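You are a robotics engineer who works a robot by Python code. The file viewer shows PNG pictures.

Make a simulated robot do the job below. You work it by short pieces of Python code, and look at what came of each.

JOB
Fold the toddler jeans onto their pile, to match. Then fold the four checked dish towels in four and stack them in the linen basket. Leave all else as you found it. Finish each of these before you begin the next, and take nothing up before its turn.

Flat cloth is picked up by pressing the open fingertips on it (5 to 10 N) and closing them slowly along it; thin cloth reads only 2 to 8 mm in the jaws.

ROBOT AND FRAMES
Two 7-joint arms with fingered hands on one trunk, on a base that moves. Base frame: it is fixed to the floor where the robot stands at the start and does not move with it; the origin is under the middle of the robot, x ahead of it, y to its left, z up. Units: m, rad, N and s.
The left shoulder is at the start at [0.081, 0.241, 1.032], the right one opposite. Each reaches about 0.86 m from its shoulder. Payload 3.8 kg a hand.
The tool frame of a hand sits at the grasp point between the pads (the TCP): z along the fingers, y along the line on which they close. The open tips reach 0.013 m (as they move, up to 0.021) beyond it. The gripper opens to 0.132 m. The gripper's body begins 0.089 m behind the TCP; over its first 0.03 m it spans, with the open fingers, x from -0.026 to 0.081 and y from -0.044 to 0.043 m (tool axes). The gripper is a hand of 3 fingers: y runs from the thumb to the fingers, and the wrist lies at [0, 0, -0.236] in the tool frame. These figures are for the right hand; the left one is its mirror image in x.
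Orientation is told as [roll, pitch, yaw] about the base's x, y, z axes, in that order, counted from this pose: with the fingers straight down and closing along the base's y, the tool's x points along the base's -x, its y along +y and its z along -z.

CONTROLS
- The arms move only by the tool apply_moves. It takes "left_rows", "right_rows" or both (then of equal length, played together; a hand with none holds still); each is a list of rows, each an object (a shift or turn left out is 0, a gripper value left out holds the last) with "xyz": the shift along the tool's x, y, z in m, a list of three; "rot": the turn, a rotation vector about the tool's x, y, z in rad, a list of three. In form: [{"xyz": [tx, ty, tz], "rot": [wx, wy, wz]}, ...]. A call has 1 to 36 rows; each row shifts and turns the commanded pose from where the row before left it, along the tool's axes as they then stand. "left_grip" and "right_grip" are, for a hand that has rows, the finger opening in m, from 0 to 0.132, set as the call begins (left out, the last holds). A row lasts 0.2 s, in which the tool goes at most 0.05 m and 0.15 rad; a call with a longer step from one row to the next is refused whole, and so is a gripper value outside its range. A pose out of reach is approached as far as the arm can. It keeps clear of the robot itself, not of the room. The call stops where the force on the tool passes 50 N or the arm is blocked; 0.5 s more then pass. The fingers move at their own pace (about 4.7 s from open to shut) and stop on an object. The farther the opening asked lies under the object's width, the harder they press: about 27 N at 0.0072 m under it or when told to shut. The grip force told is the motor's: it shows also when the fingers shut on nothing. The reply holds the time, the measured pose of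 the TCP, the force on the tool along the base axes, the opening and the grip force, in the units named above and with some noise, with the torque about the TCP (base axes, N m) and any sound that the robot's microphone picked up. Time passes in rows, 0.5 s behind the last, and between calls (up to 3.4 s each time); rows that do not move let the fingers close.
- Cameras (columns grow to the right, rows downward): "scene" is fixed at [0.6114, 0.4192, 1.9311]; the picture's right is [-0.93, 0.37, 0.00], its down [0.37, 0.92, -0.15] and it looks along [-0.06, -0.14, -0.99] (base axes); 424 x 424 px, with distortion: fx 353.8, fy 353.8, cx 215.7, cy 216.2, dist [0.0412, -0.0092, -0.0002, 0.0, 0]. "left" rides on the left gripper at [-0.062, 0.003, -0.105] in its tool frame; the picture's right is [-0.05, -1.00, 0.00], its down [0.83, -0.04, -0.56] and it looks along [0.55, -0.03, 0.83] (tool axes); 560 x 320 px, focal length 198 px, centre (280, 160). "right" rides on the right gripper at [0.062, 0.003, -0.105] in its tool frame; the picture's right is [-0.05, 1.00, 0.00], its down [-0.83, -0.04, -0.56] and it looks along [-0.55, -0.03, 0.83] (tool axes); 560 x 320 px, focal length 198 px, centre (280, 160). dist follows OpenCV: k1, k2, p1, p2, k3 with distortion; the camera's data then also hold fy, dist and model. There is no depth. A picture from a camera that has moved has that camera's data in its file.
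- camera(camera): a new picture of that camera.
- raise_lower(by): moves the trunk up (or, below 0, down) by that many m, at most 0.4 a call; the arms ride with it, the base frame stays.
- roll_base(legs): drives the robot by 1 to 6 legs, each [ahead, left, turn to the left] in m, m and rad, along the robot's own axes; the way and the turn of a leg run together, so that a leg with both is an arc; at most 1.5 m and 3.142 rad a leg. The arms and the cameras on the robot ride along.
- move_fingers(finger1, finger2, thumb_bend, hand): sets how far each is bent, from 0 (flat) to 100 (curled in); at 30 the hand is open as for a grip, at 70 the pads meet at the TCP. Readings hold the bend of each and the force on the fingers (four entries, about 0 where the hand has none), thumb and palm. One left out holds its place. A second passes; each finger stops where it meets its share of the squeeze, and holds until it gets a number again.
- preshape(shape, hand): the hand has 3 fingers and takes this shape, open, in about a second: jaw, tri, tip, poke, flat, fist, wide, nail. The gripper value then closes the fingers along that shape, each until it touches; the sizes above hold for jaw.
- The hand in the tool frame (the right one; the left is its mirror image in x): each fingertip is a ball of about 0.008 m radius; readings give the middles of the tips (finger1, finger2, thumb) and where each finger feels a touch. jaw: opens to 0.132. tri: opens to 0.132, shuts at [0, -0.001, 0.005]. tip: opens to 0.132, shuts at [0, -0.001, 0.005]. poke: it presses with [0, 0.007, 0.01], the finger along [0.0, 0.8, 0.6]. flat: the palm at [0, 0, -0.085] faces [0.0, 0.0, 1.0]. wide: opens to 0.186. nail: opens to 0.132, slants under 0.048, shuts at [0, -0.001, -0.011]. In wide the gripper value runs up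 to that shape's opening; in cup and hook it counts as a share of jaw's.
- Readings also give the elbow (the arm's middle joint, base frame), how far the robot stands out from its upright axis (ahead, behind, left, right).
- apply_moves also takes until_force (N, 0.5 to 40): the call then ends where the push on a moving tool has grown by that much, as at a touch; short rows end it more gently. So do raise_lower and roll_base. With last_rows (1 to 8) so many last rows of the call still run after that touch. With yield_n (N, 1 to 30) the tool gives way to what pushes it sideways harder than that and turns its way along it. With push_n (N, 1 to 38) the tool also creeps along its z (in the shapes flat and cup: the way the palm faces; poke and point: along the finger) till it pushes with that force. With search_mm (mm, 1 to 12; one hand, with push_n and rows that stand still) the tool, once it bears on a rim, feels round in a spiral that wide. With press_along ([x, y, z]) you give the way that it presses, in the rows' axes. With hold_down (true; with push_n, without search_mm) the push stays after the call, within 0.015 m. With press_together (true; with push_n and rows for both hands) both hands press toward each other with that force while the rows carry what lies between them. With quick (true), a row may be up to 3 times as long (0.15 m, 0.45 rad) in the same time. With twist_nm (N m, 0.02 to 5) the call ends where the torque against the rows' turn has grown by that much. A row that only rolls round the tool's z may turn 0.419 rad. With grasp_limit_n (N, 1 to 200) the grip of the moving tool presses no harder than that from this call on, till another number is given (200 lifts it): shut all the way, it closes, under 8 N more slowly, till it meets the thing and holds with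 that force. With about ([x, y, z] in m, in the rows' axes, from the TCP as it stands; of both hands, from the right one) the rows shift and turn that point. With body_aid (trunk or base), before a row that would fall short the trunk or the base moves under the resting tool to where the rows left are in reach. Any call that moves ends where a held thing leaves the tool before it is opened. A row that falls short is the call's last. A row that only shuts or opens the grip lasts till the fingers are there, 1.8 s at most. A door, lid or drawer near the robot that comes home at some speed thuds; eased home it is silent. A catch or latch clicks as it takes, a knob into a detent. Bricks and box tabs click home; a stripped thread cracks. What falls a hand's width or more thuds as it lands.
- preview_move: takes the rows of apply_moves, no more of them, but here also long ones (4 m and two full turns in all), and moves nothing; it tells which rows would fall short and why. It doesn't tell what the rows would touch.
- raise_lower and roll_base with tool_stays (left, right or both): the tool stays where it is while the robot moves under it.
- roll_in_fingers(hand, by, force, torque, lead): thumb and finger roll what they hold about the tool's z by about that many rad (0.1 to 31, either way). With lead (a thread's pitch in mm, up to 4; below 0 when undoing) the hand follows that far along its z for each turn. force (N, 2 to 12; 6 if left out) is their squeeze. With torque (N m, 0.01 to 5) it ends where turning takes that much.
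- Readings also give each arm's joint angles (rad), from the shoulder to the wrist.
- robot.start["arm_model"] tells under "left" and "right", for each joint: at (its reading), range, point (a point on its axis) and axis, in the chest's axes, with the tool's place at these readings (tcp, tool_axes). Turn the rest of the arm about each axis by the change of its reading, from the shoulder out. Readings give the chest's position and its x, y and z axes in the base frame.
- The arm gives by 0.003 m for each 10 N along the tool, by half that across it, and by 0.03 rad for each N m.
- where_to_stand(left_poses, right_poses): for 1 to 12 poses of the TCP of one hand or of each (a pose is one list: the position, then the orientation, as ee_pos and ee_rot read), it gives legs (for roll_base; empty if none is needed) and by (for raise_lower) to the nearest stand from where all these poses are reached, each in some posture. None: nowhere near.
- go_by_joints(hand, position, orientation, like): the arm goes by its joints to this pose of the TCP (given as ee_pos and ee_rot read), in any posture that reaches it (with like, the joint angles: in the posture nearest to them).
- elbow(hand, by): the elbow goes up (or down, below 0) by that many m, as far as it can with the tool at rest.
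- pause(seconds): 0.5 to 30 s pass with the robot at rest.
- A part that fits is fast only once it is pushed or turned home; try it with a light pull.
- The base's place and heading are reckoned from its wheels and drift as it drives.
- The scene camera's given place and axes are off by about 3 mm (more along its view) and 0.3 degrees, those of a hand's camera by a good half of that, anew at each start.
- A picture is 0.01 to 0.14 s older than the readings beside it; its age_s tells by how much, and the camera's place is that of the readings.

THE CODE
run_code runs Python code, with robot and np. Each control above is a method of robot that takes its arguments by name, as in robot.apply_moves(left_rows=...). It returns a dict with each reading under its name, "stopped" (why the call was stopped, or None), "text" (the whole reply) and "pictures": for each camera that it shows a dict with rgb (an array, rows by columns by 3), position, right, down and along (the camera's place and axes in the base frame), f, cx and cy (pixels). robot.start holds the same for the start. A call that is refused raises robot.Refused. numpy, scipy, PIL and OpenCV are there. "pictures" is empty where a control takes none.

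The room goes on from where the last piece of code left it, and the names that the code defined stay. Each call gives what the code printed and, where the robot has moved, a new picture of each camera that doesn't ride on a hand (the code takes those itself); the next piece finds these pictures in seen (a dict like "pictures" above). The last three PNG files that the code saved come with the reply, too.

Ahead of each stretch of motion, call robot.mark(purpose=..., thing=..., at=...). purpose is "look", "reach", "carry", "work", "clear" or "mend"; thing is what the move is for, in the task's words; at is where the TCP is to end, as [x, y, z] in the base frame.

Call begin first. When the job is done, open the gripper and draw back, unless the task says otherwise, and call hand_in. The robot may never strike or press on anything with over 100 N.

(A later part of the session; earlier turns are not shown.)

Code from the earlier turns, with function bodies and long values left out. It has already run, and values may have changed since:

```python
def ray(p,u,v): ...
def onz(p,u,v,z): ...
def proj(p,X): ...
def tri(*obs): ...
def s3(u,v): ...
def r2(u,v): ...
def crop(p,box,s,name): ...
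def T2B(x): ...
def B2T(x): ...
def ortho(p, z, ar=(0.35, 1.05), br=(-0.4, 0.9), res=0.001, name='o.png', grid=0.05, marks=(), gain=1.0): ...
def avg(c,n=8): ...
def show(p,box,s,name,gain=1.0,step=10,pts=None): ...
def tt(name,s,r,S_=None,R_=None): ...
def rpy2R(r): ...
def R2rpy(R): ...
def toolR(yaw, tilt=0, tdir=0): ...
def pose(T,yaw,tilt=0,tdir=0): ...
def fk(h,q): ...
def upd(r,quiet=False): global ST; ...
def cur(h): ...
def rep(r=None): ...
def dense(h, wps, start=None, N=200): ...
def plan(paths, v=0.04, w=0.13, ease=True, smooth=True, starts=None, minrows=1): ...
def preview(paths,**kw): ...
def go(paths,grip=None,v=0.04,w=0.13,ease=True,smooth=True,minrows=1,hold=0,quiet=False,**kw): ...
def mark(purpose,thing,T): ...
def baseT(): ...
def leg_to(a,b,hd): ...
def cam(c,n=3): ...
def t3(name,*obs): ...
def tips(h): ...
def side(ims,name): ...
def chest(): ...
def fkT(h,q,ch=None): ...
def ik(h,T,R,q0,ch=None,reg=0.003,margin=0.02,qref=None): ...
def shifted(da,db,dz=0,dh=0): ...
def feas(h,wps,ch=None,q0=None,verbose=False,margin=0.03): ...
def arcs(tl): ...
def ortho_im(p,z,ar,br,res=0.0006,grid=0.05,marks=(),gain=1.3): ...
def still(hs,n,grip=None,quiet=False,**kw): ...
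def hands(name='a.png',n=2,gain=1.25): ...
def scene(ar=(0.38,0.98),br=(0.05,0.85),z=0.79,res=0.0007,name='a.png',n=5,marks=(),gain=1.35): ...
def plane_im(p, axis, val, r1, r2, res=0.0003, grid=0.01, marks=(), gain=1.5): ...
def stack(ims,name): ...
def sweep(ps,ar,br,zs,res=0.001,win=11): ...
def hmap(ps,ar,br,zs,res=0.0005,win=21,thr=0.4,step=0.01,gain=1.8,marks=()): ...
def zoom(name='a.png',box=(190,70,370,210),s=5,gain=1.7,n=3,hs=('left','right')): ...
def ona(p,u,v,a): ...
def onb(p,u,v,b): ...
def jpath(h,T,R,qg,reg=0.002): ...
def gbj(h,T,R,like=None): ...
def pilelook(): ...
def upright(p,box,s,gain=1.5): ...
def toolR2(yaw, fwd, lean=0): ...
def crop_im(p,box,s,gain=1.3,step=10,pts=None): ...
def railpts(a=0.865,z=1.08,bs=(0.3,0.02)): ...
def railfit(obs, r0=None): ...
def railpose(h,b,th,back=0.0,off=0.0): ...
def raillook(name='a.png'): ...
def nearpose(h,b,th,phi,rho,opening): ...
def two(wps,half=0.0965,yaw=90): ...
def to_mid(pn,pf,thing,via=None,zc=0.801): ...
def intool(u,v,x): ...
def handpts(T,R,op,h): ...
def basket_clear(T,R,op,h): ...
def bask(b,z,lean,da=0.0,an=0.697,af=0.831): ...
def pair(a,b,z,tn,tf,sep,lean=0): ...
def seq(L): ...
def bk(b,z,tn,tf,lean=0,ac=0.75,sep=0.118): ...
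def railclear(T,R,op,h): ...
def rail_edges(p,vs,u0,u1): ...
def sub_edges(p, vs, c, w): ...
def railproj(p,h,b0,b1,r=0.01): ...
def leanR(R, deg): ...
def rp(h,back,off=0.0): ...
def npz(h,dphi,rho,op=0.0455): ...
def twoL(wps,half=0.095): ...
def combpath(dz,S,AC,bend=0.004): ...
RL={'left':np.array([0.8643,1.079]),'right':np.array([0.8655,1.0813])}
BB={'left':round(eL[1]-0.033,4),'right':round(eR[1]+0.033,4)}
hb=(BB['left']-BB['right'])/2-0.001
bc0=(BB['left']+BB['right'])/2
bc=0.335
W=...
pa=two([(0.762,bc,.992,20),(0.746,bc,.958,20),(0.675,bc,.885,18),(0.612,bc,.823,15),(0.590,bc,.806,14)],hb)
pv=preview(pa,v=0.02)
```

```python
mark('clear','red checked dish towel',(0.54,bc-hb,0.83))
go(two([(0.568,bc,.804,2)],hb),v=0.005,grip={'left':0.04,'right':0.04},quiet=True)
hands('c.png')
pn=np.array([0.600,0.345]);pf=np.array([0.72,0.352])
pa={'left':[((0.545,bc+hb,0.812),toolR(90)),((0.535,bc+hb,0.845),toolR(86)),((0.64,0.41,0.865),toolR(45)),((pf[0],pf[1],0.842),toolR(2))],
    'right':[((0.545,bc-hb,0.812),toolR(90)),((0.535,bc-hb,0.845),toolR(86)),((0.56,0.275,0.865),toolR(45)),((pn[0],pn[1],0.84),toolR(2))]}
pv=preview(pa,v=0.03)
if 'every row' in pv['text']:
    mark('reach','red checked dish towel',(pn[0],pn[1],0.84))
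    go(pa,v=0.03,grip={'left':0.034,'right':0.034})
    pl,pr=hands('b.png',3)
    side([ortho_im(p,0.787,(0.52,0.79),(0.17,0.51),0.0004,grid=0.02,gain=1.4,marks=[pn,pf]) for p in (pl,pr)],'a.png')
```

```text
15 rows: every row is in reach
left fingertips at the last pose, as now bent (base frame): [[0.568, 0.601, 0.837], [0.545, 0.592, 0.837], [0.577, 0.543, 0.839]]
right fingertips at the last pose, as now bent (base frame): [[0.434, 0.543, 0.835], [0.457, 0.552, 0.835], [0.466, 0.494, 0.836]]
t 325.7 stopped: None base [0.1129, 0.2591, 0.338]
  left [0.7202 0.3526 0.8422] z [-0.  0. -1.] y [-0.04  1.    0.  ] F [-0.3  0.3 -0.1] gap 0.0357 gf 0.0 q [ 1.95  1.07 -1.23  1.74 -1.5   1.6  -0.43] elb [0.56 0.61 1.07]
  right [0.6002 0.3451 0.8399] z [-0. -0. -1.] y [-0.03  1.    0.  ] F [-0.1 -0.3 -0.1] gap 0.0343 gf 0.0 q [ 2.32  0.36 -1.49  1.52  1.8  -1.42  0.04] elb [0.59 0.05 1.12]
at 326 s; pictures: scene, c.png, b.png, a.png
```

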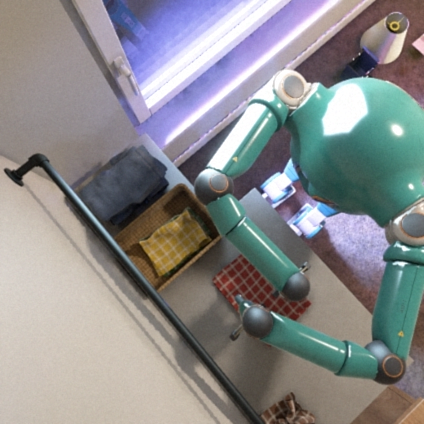

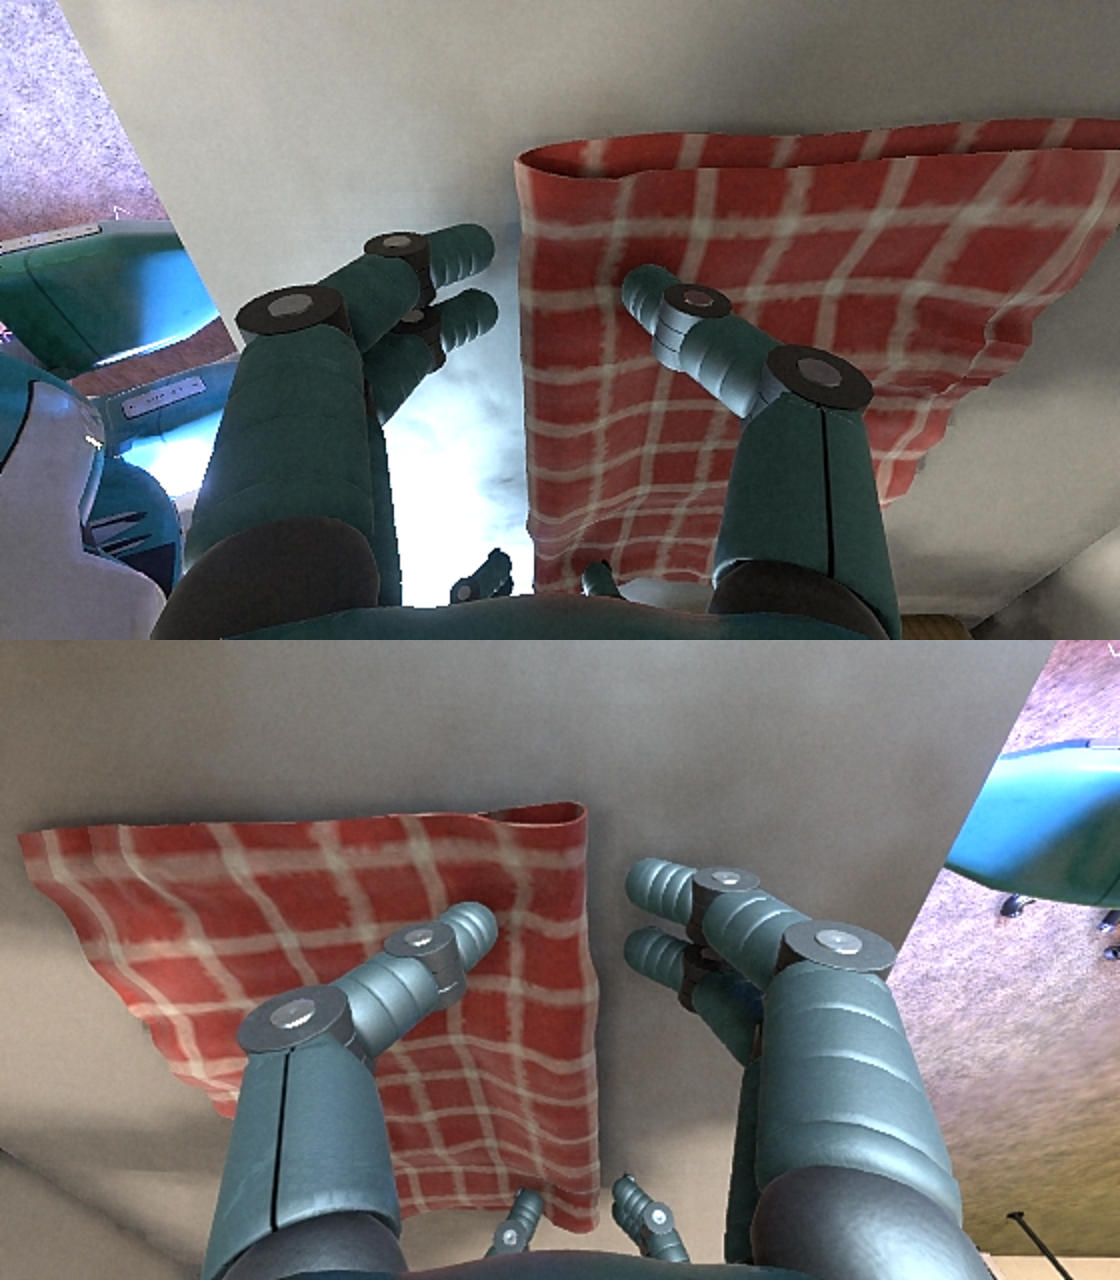

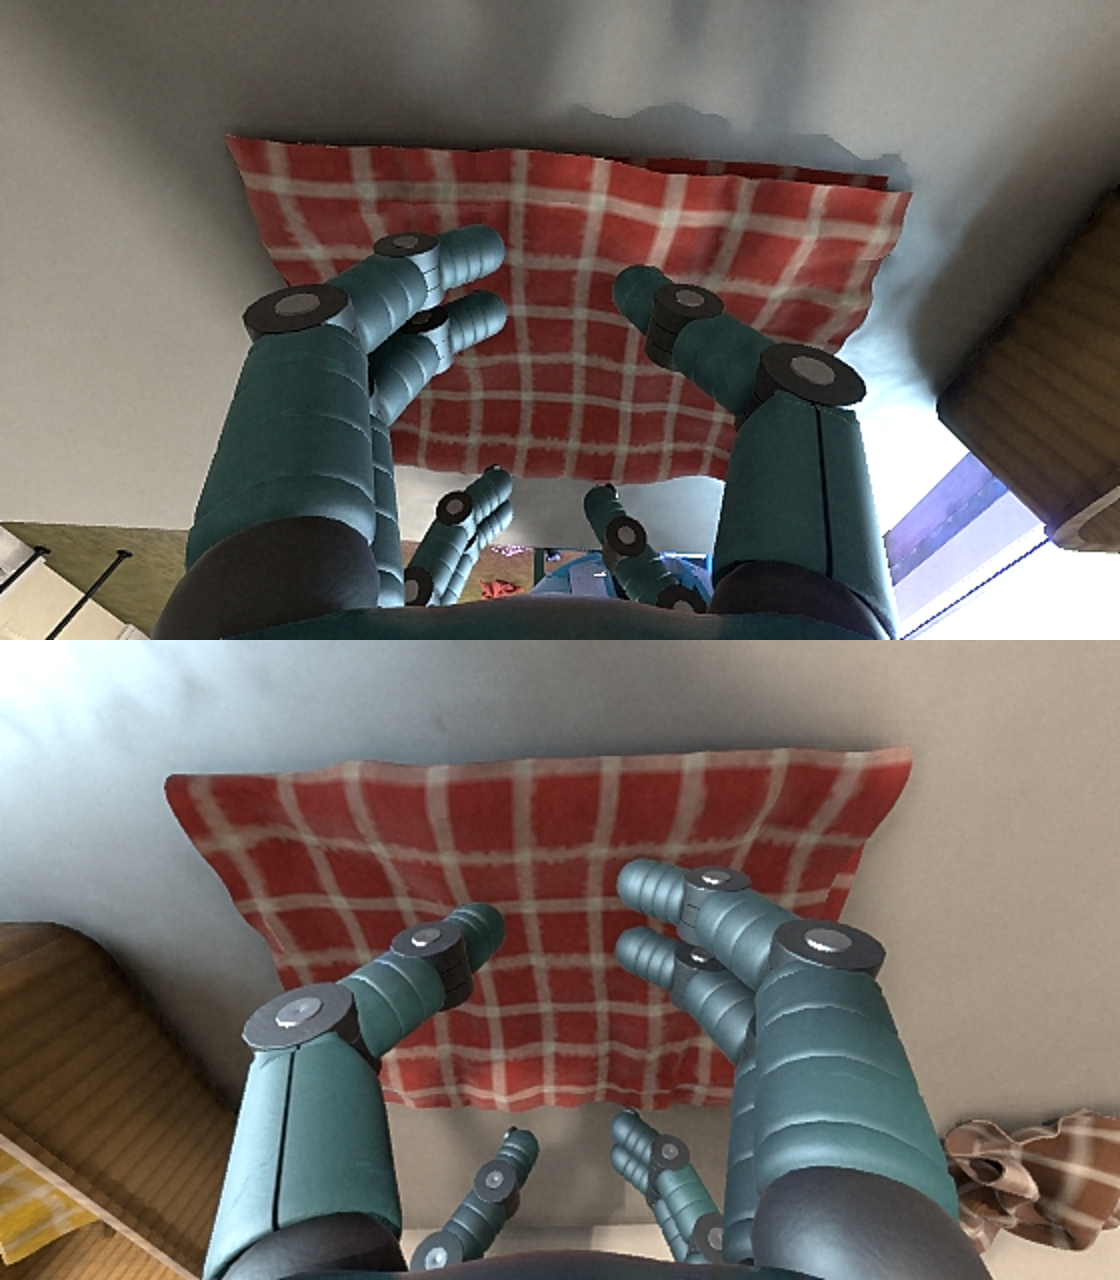

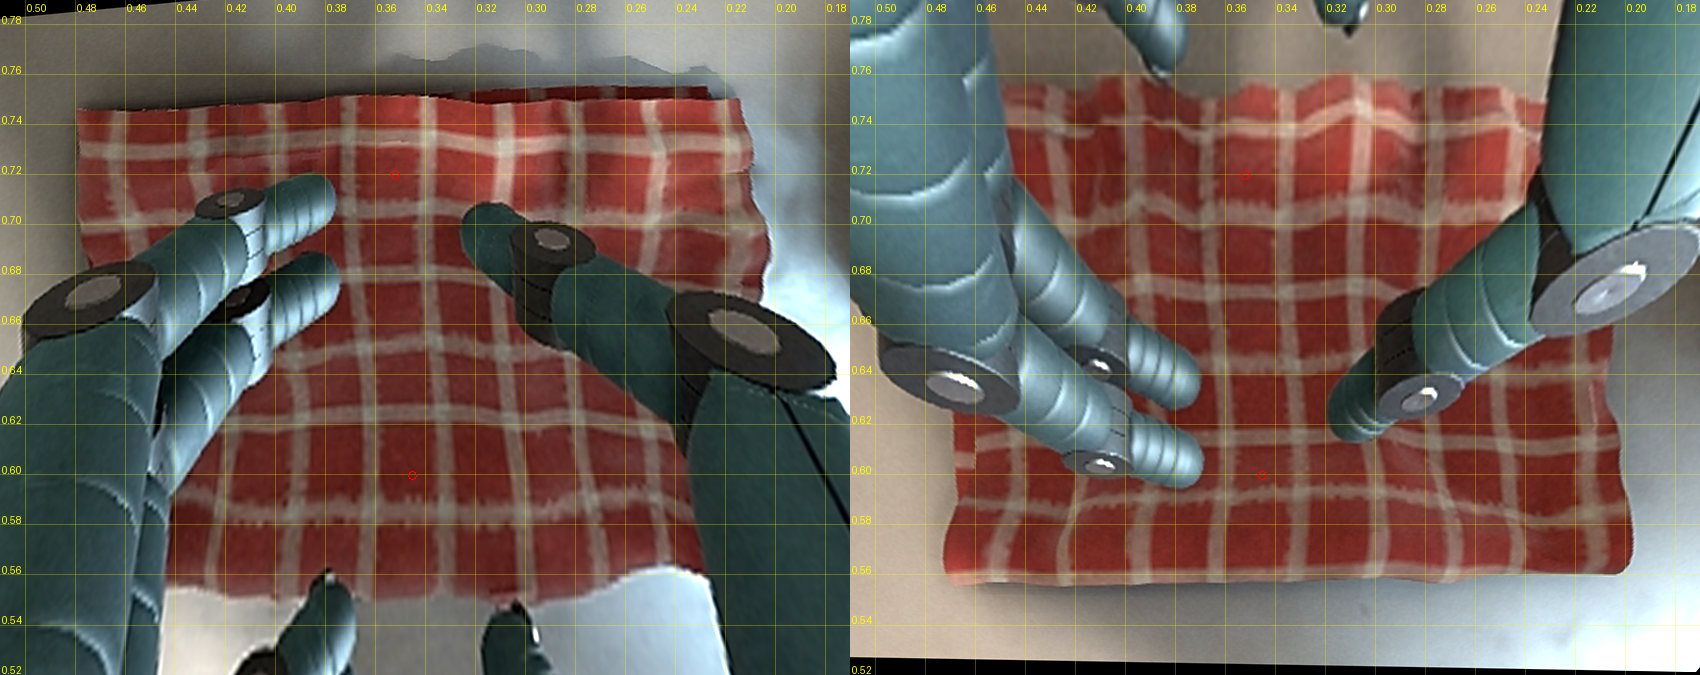

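```python
mark('reach','red checked dish towel',(0.598,0.344,0.796))
go({'left':[((0.722,0.356,0.801),toolR(5))],'right':[((0.598,0.344,0.800),toolR(5))]},v=0.02,quiet=True)
still(['left','right'],4,push_n=6,quiet=True)
mark('work','red checked dish towel',(0.598,0.344,0.796))
still(['left','right'],9,grip={'left':0.0,'right':0.0},push_n=6,grasp_limit_n=15)
pl,pr=hands('a.png')
```

```text
t 332.1 stopped: None base [0.1129, 0.2591, 0.338]
  left [0.7225 0.3553 0.7959] z [ 0.01 -0.01 -1.  ] y [-0.08  1.   -0.01] F [-1.3  0.2  6.2] gap 0.0094 gf 15.1 q [ 1.87  1.06 -1.25  1.74 -1.57  1.52 -0.39] elb [0.56 0.61 1.04]
  right [0.5974 0.3444 0.7957] z [ 0.  0. -1.] y [-0.09  1.    0.  ] F [1.6 0.4 6.1] gap 0.0003 gf 14.7 q [ 2.25  0.33 -1.52  1.54  1.72 -1.36  0.01] elb [0.6  0.05 1.09]
at 332 s; pictures: scene, a.png
```

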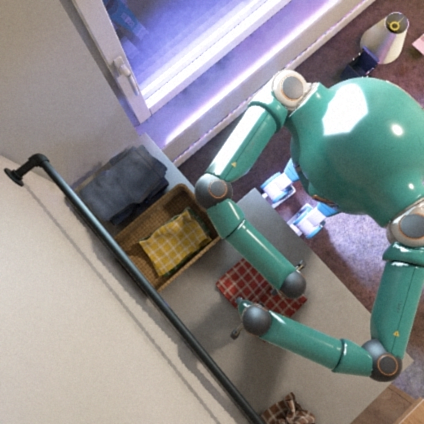

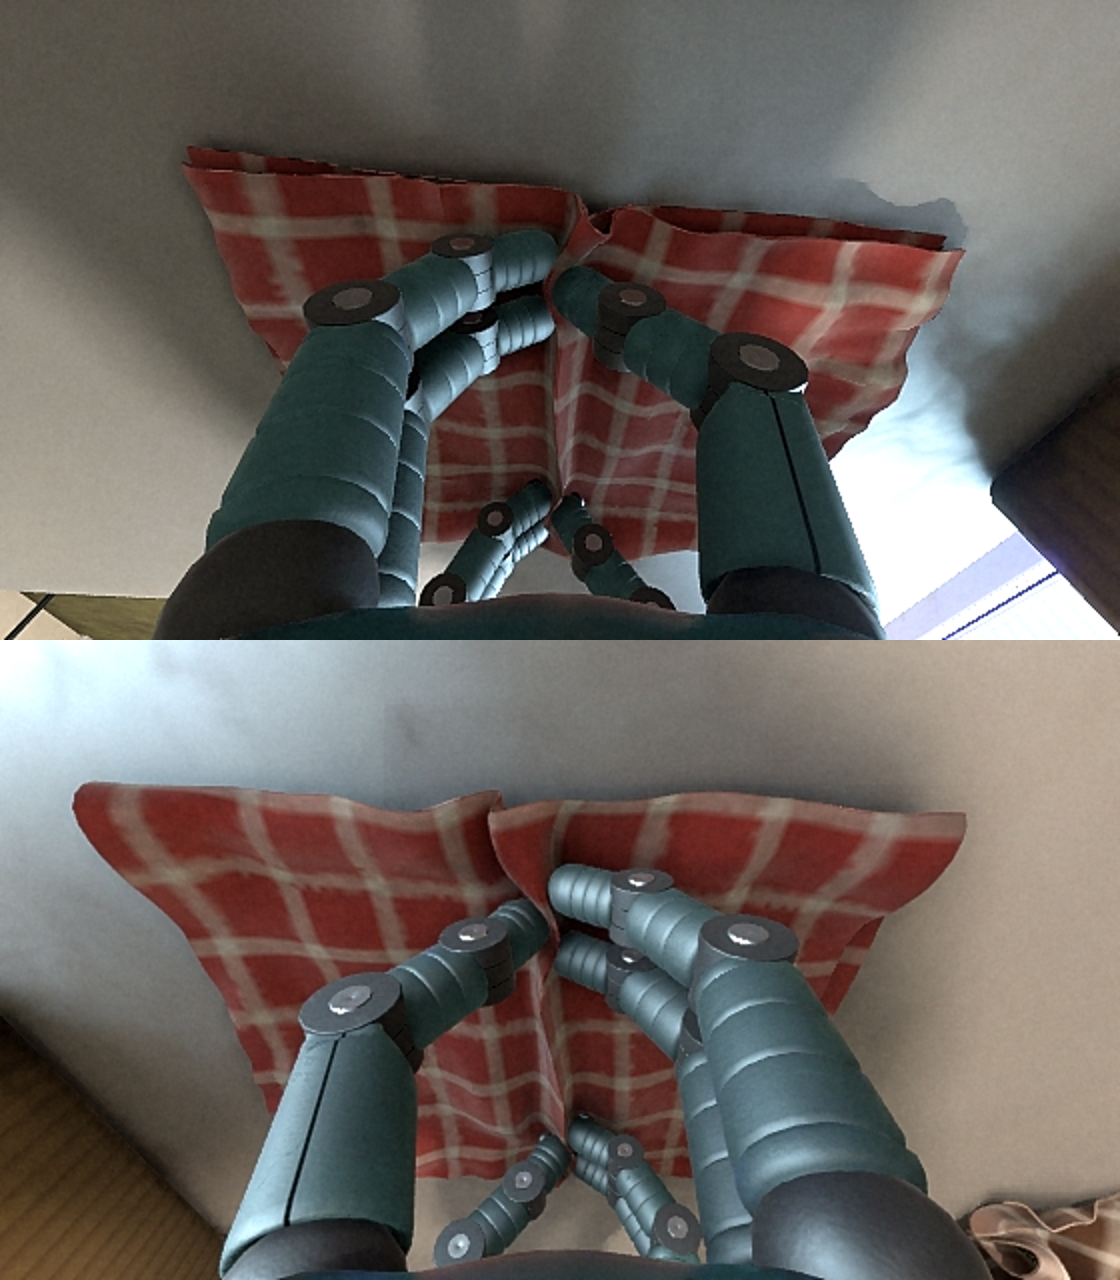

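```python
S=0.122;AC=0.756
mark('work','red checked dish towel',(0.685,0.245,0.935))
pa={'left':[((0.727,0.35,0.86),toolR2(3,4)),((0.765,0.305,0.925),toolR2(0,16,5)),bk(0.245,0.933,24,26,12,0.745,S)['left']],'right':[((0.603,0.342,0.858),toolR2(3,4)),((0.642,0.305,0.924),toolR2(0,15,5)),bk(0.245,0.933,24,26,12,0.745,S)['right']]}
go(pa,v=0.022)
pl,pr=hands('b.png',2)
for (u,v) in []: pass
K=hmap((pr,pl),(0.64,0.88),(-0.04,0.12),np.arange(0.795,0.86,0.001),res=0.0004);K.save('a.png')
```

```text
t 334.9 stopped: None base [0.1129, 0.2591, 0.338]
  left [0.8061 0.2455 0.93  ] z [ 0.44  0.19 -0.88] y [-0.    0.98  0.21] F [-1.   0.1  0.3] gap 0.0038 gf 14.5 q [ 2.22  0.71 -1.32  1.53 -1.87  1.69 -0.35] elb [0.6  0.48 1.12]
  right [0.6843 0.2443 0.9296] z [ 0.4   0.19 -0.89] y [-0.    0.98  0.21] F [ 0.8 -0.1 -0.4] gap 0.0 gf 14.8 q [ 2.38  0.84 -1.46  1.98  1.47 -1.29  0.19] elb [ 0.58 -0.1   1.17]
at 335 s; pictures: scene, b.png, a.png
```

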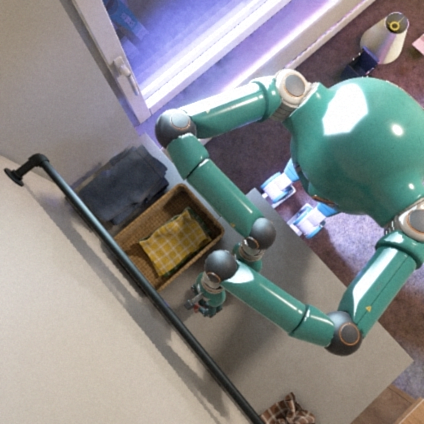

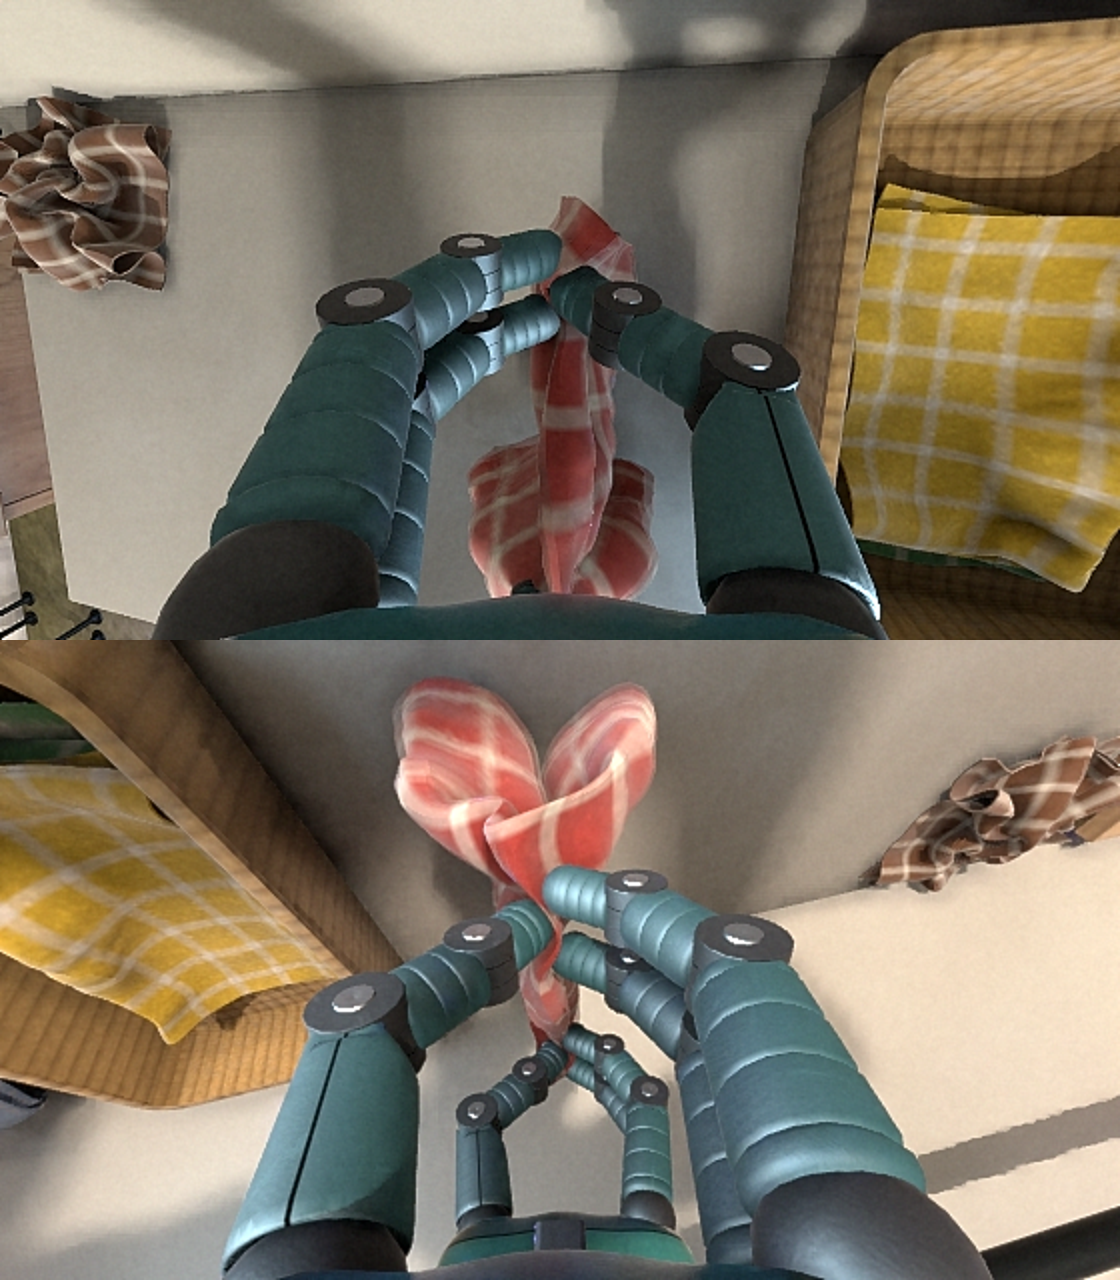

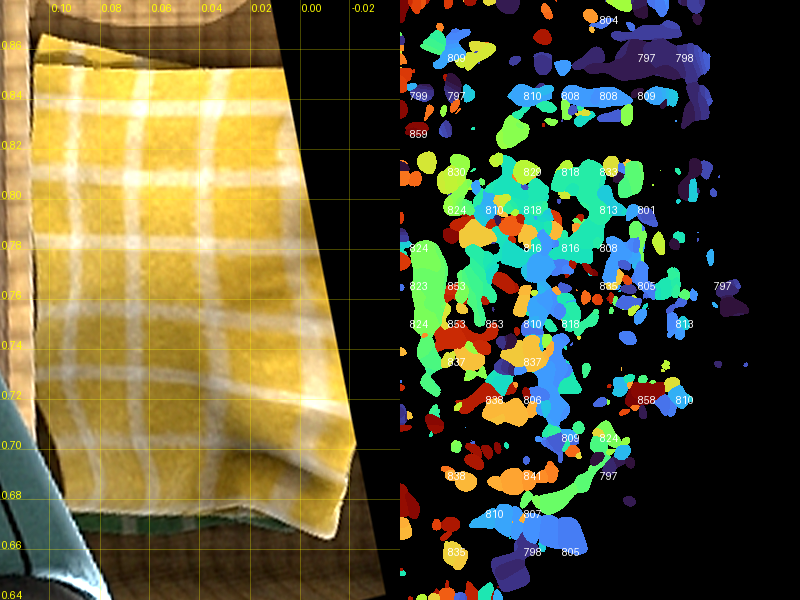

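```python
S=0.121
def combpath(dz,S,AC,bend=0.004,tn=24,tf=26):
    L1=[bk(0.215,0.908,tn,tf,18,AC,S),bk(0.18,0.888,tn,tf,20,AC,S),bk(0.13,0.885,tn,tf,20,AC,S),bk(0.10,0.879,tn,tf,20,AC,S),bk(0.083,max(0.857,0.835+dz),tn,tf,20,AC,S),bk(0.068,0.826+dz,tn,tf,18,AC,S)]
    L2=[bk(0.05,0.82+dz,tn,tf,14,AC,S),bk(0.025,0.817+dz,tn,tf,9,AC,S),bk(bend,0.817+dz,tn,tf,3,AC,S)]
    return L1,L2
L1,L2=combpath(0.031,S,AC,0.004,tn=20)
print([min(float(basket_clear(*x[h],0.0,h)) for h in ('left','right')) for x in L1+L2])
pa=seq(L1+L2);pv=preview(pa,v=0.012)
if 'every row' in pv['text']:
    mark('carry','red checked dish towel',(AC-S/2,0.004,0.848))
    go(pa,v=0.012)
    pl,pr=hands('b.png',3,gain=1.4);scene(ar=(0.55,0.95),br=(-0.15,0.3),res=0.0005,name='a.png',gain=1.3)
```

```text
[0.0629, 0.0285, 0.0128, 0.0106, 0.017, 0.0239, 0.0352, 0.0341, 0.0217]
24 rows: left hand would fall short: row 17, 21 (row 17: the arm would meet the other arm; short by 0.003 m and 0.0 rad; another posture of the arm reaches the last pose; with body_aid the robot looks for a place from which the rows are in reach)
left fingertips at the last pose, as now bent (base frame): [[0.782, 0.282, 0.85], [0.761, 0.276, 0.84], [0.774, 0.267, 0.846]]
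right fingertips at the last pose, as now bent (base frame): [[0.646, 0.231, 0.841], [0.668, 0.238, 0.849], [0.661, 0.221, 0.844]]
at 336 s; pictures: scene
```

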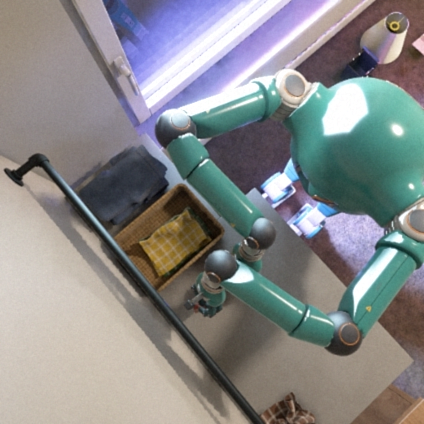

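```python
L1,L2=combpath(0.031,S,AC,0.004,tn=22.5)
pa=seq(L1+L2);pv=preview(pa,v=0.012)
if 'every row' in pv['text']:
    mark('carry','red checked dish towel',(AC-S/2,0.004,0.848))
    go(pa,v=0.012)
    pl,pr=hands('b.png',3,gain=1.4);scene(ar=(0.55,0.95),br=(-0.15,0.3),res=0.0005,name='a.png',gain=1.3)
```

```text
24 rows: every row is in reach
left fingertips at the last pose, as now bent (base frame): [[0.782, 0.282, 0.85], [0.761, 0.276, 0.84], [0.774, 0.267, 0.846]]
right fingertips at the last pose, as now bent (base frame): [[0.646, 0.231, 0.84], [0.668, 0.238, 0.849], [0.662, 0.221, 0.844]]
t 340.9 stopped: None base [0.1129, 0.259, 0.338]
  left [0.8171 0.0045 0.8483] z [ 0.43  0.05 -0.9 ] y [-0.    1.    0.05] F [-0.2  0.7  0. ] gap 0.0038 gf 14.8 q [ 2.26 -0.11 -1.35  0.45 -1.9   1.38 -0.51] elb [0.54 0.24 1.06]
  right [0.6946 0.0041 0.8483] z [ 0.38  0.05 -0.92] y [0.   1.   0.05] F [-0.1  0.3 -0.2] gap 0.0 gf 14.8 q [ 2.12  1.45 -1.56  2.25  1.34 -1.2  -0.21] elb [ 0.48 -0.27  1.13]
at 341 s; pictures: scene, b.png, a.png
```

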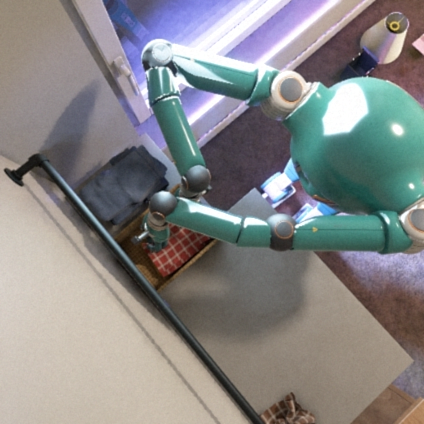

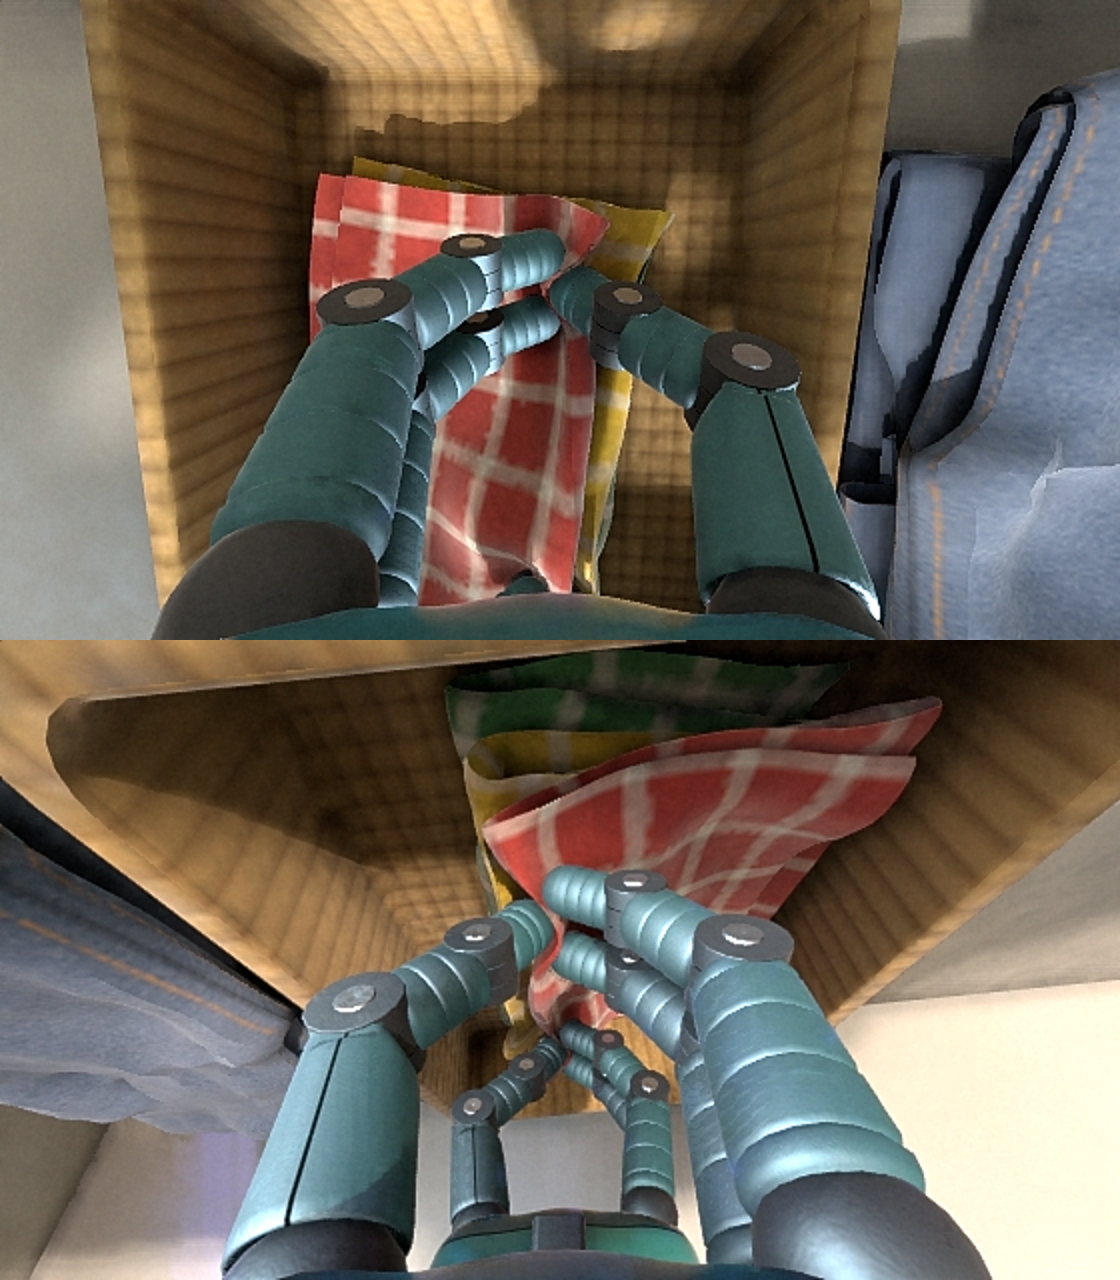

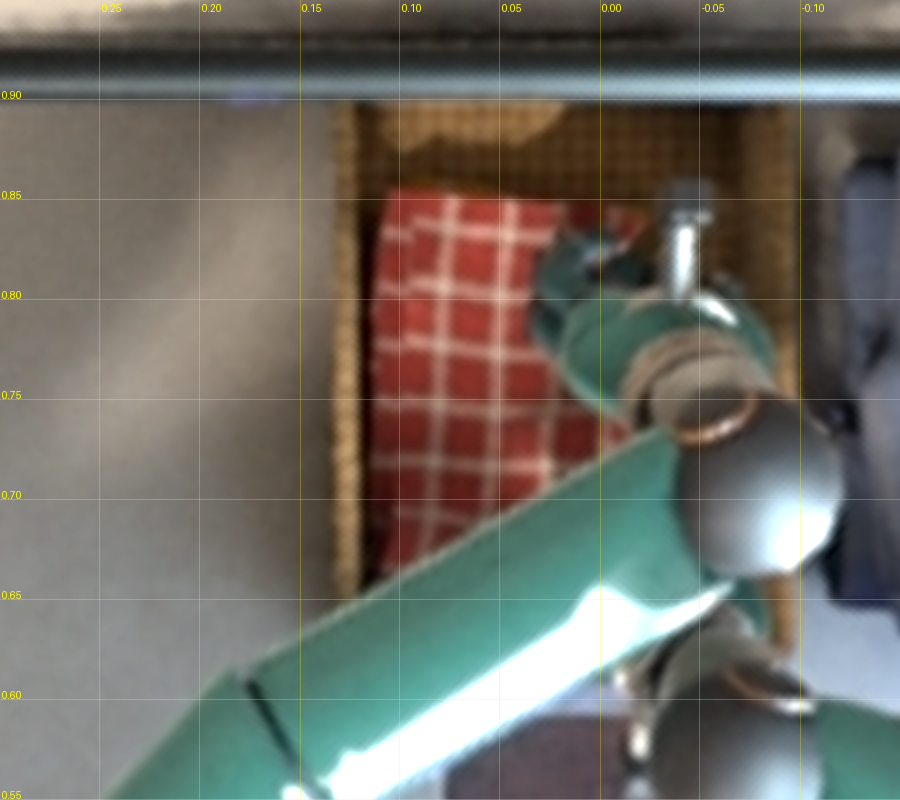

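```python
mark('clear','red checked dish towel',(0.67,0.035,0.93))
go(seq([bk(-0.003,0.847,23,26,0,AC,S)]),v=0.006,quiet=True)
go(seq([bk(-0.014,0.846,23,26,-7,AC,S)]),v=0.003,w=0.04,grip={'left':0.026,'right':0.026},minrows=6,ease=False,quiet=True)
go(seq([bk(-0.009,0.89,24,26,-7,AC,S),bk(0.035,0.932,24,26,-3,0.735,0.13)]),v=0.025)
pl,pr=hands('b.png',4,gain=1.3)
side([ortho_im(p,0.828,(0.62,0.9),(-0.07,0.125),0.0004,grid=0.02,gain=1.3) for p in (pl,pr)],'a.png')
```

```text
t 345.3 stopped: None base [0.1129, 0.2591, 0.338]
  left [0.7994 0.0356 0.9322] z [ 0.44 -0.05 -0.9 ] y [ 0.    1.   -0.05] F [-0.1  0.4 -0.1] gap 0.0256 gf 0.0 q [ 2.31  0.22 -1.28  0.98 -1.85  1.49 -0.3 ] elb [0.58 0.32 1.11]
  right [0.6705 0.0358 0.9314] z [ 0.41 -0.05 -0.91] y [-0.    1.   -0.06] F [-0.2 -0.2 -0.2] gap 0.026 gf 0.0 q [ 2.34  1.35 -1.47  2.28  1.51 -1.47 -0.13] elb [ 0.5  -0.24  1.16]
at 345 s; pictures: scene, b.png, a.png
```

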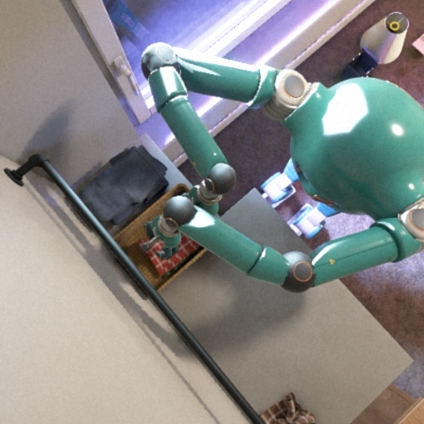

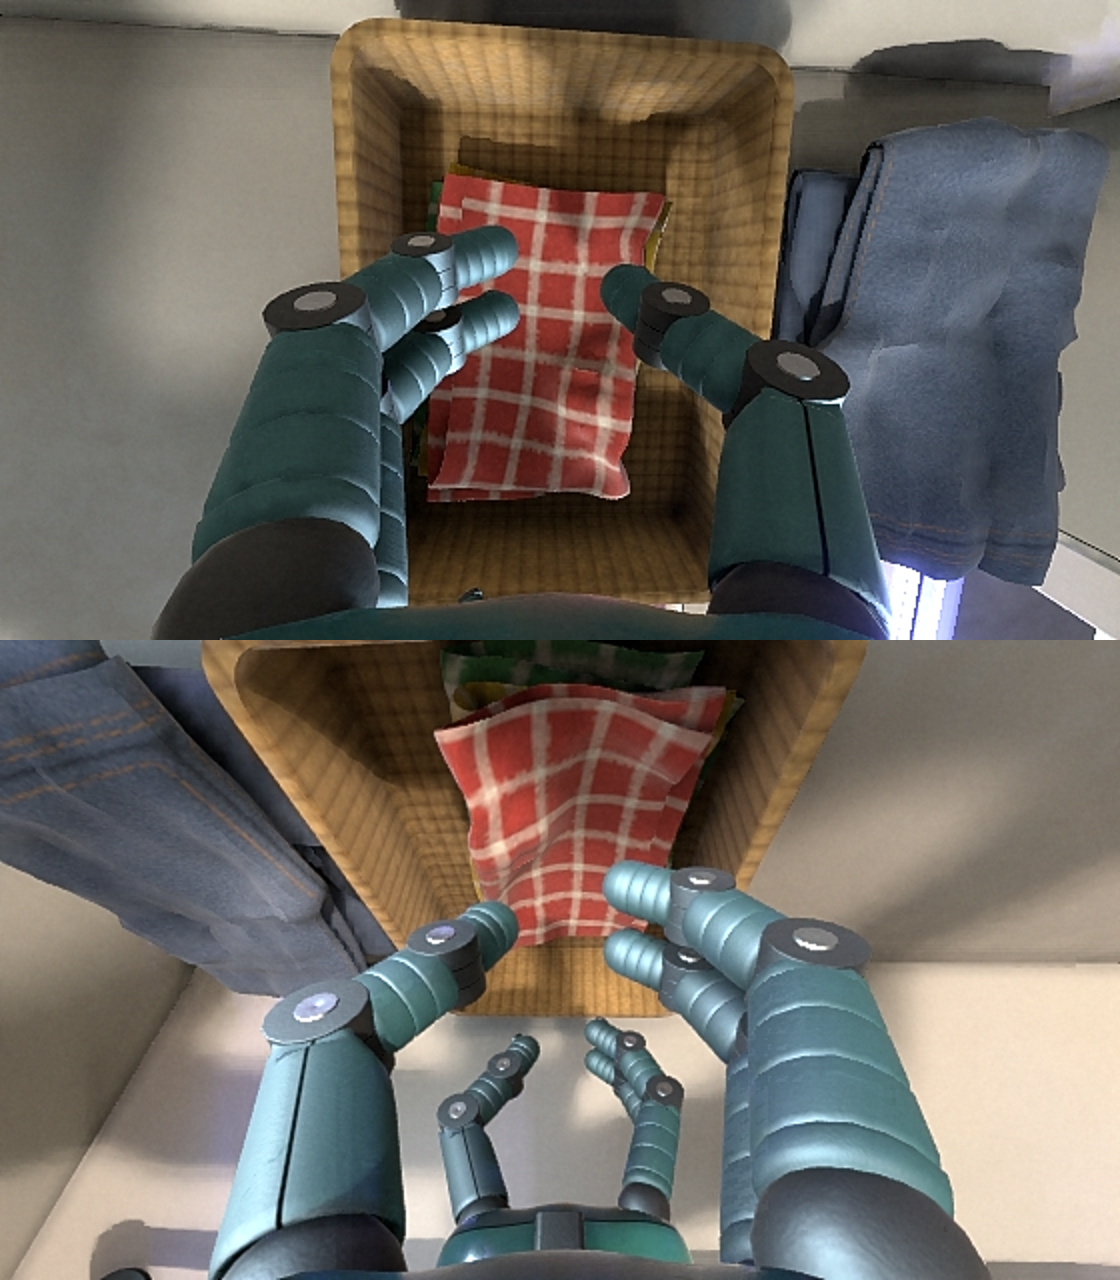

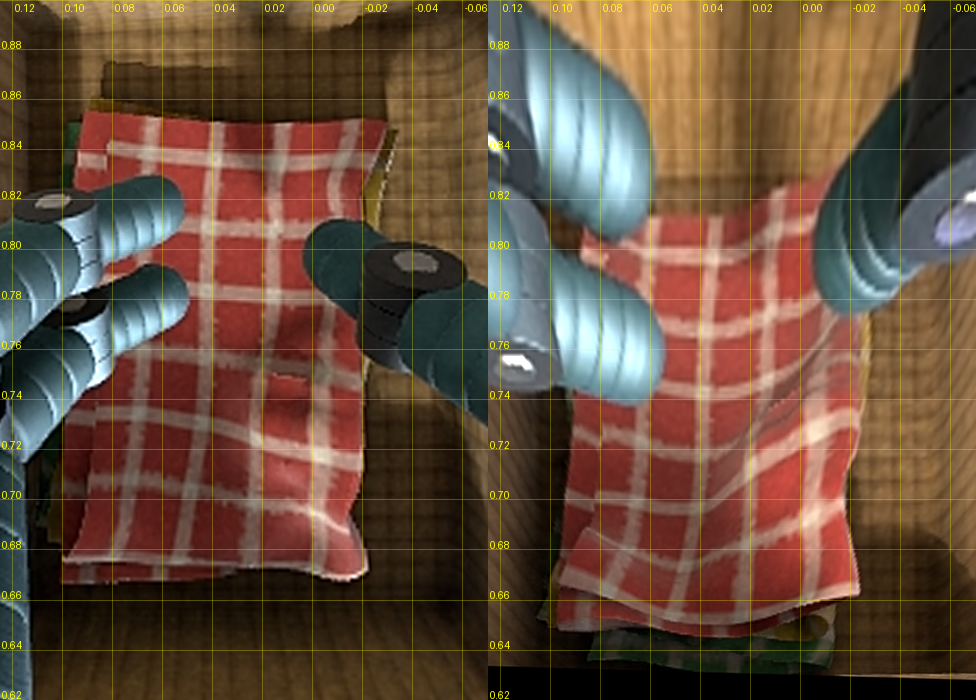

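```python
pa={'left':[((0.785,0.20,0.925),toolR2(0,25,0)),((0.775,0.56,0.905),toolR2(0,22,5))]}
pv=preview(pa,v=0.045)
if 'every row' in pv['text']:
    mark('reach','brown checked dish towel',(0.775,0.66,0.90))
    go(pa,v=0.045,grip={'left':0.03})
    B1=cam('left',6)
    go({'left':[((0.778,0.66,0.895),toolR2(0,22,5))]},v=0.04)
    B2=cam('left',6)
    stack([crop_im(B1,(40,0,300,150),6,1.6),crop_im(B2,(130,0,390,150),6,1.6)],'a.png')
    side([ortho_im(p,0.795,(0.74,0.96),(0.57,0.83),0.0003,grid=0.02,gain=1.6) for p in (B1,B2)],'b.png')
```

```text
14 rows: every row is in reach
left fingertips at the last pose, as now bent (base frame): [[0.556, 0.808, 0.908], [0.535, 0.801, 0.899], [0.559, 0.764, 0.901]]
t 348.6 stopped: None base [0.1129, 0.2591, 0.338]
  left [0.7746 0.5596 0.9064] z [ 0.38  0.08 -0.92] y [-0.    1.    0.09] F [0.1 0.3 0. ] gap 0.0293 gf 0.1 q [ 1.9   1.59 -1.2   1.84 -1.68  1.37 -0.85] elb [0.44 0.72 1.11]
  right [0.6706 0.0353 0.9315] z [ 0.41 -0.05 -0.91] y [-0.    1.   -0.06] F [-0.  -0.4 -0.4] gap 0.026 gf 0.1 q [ 2.34  1.35 -1.47  2.28  1.51 -1.47 -0.13] elb [ 0.5  -0.24  1.16]
t 350.2 stopped: None base [0.1129, 0.2591, 0.338]
  left [0.7775 0.6603 0.8958] z [ 0.37  0.09 -0.92] y [-0.    1.    0.09] F [0.2 0.3 0. ] gap 0.0293 gf 0.1 q [ 1.79  1.71 -1.2   1.67 -1.61  1.25 -1.14] elb [0.41 0.73 1.11]
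  right [0.6705 0.0353 0.9315] z [ 0.41 -0.05 -0.91] y [-0.    1.   -0.06] F [-0.  -0.1 -0.4] gap 0.026 gf 0.1 q [ 2.34  1.35 -1.47  2.28  1.51 -1.47 -0.13] elb [ 0.5  -0.24  1.16]
at 350 s; pictures: scene, a.png, b.png
```

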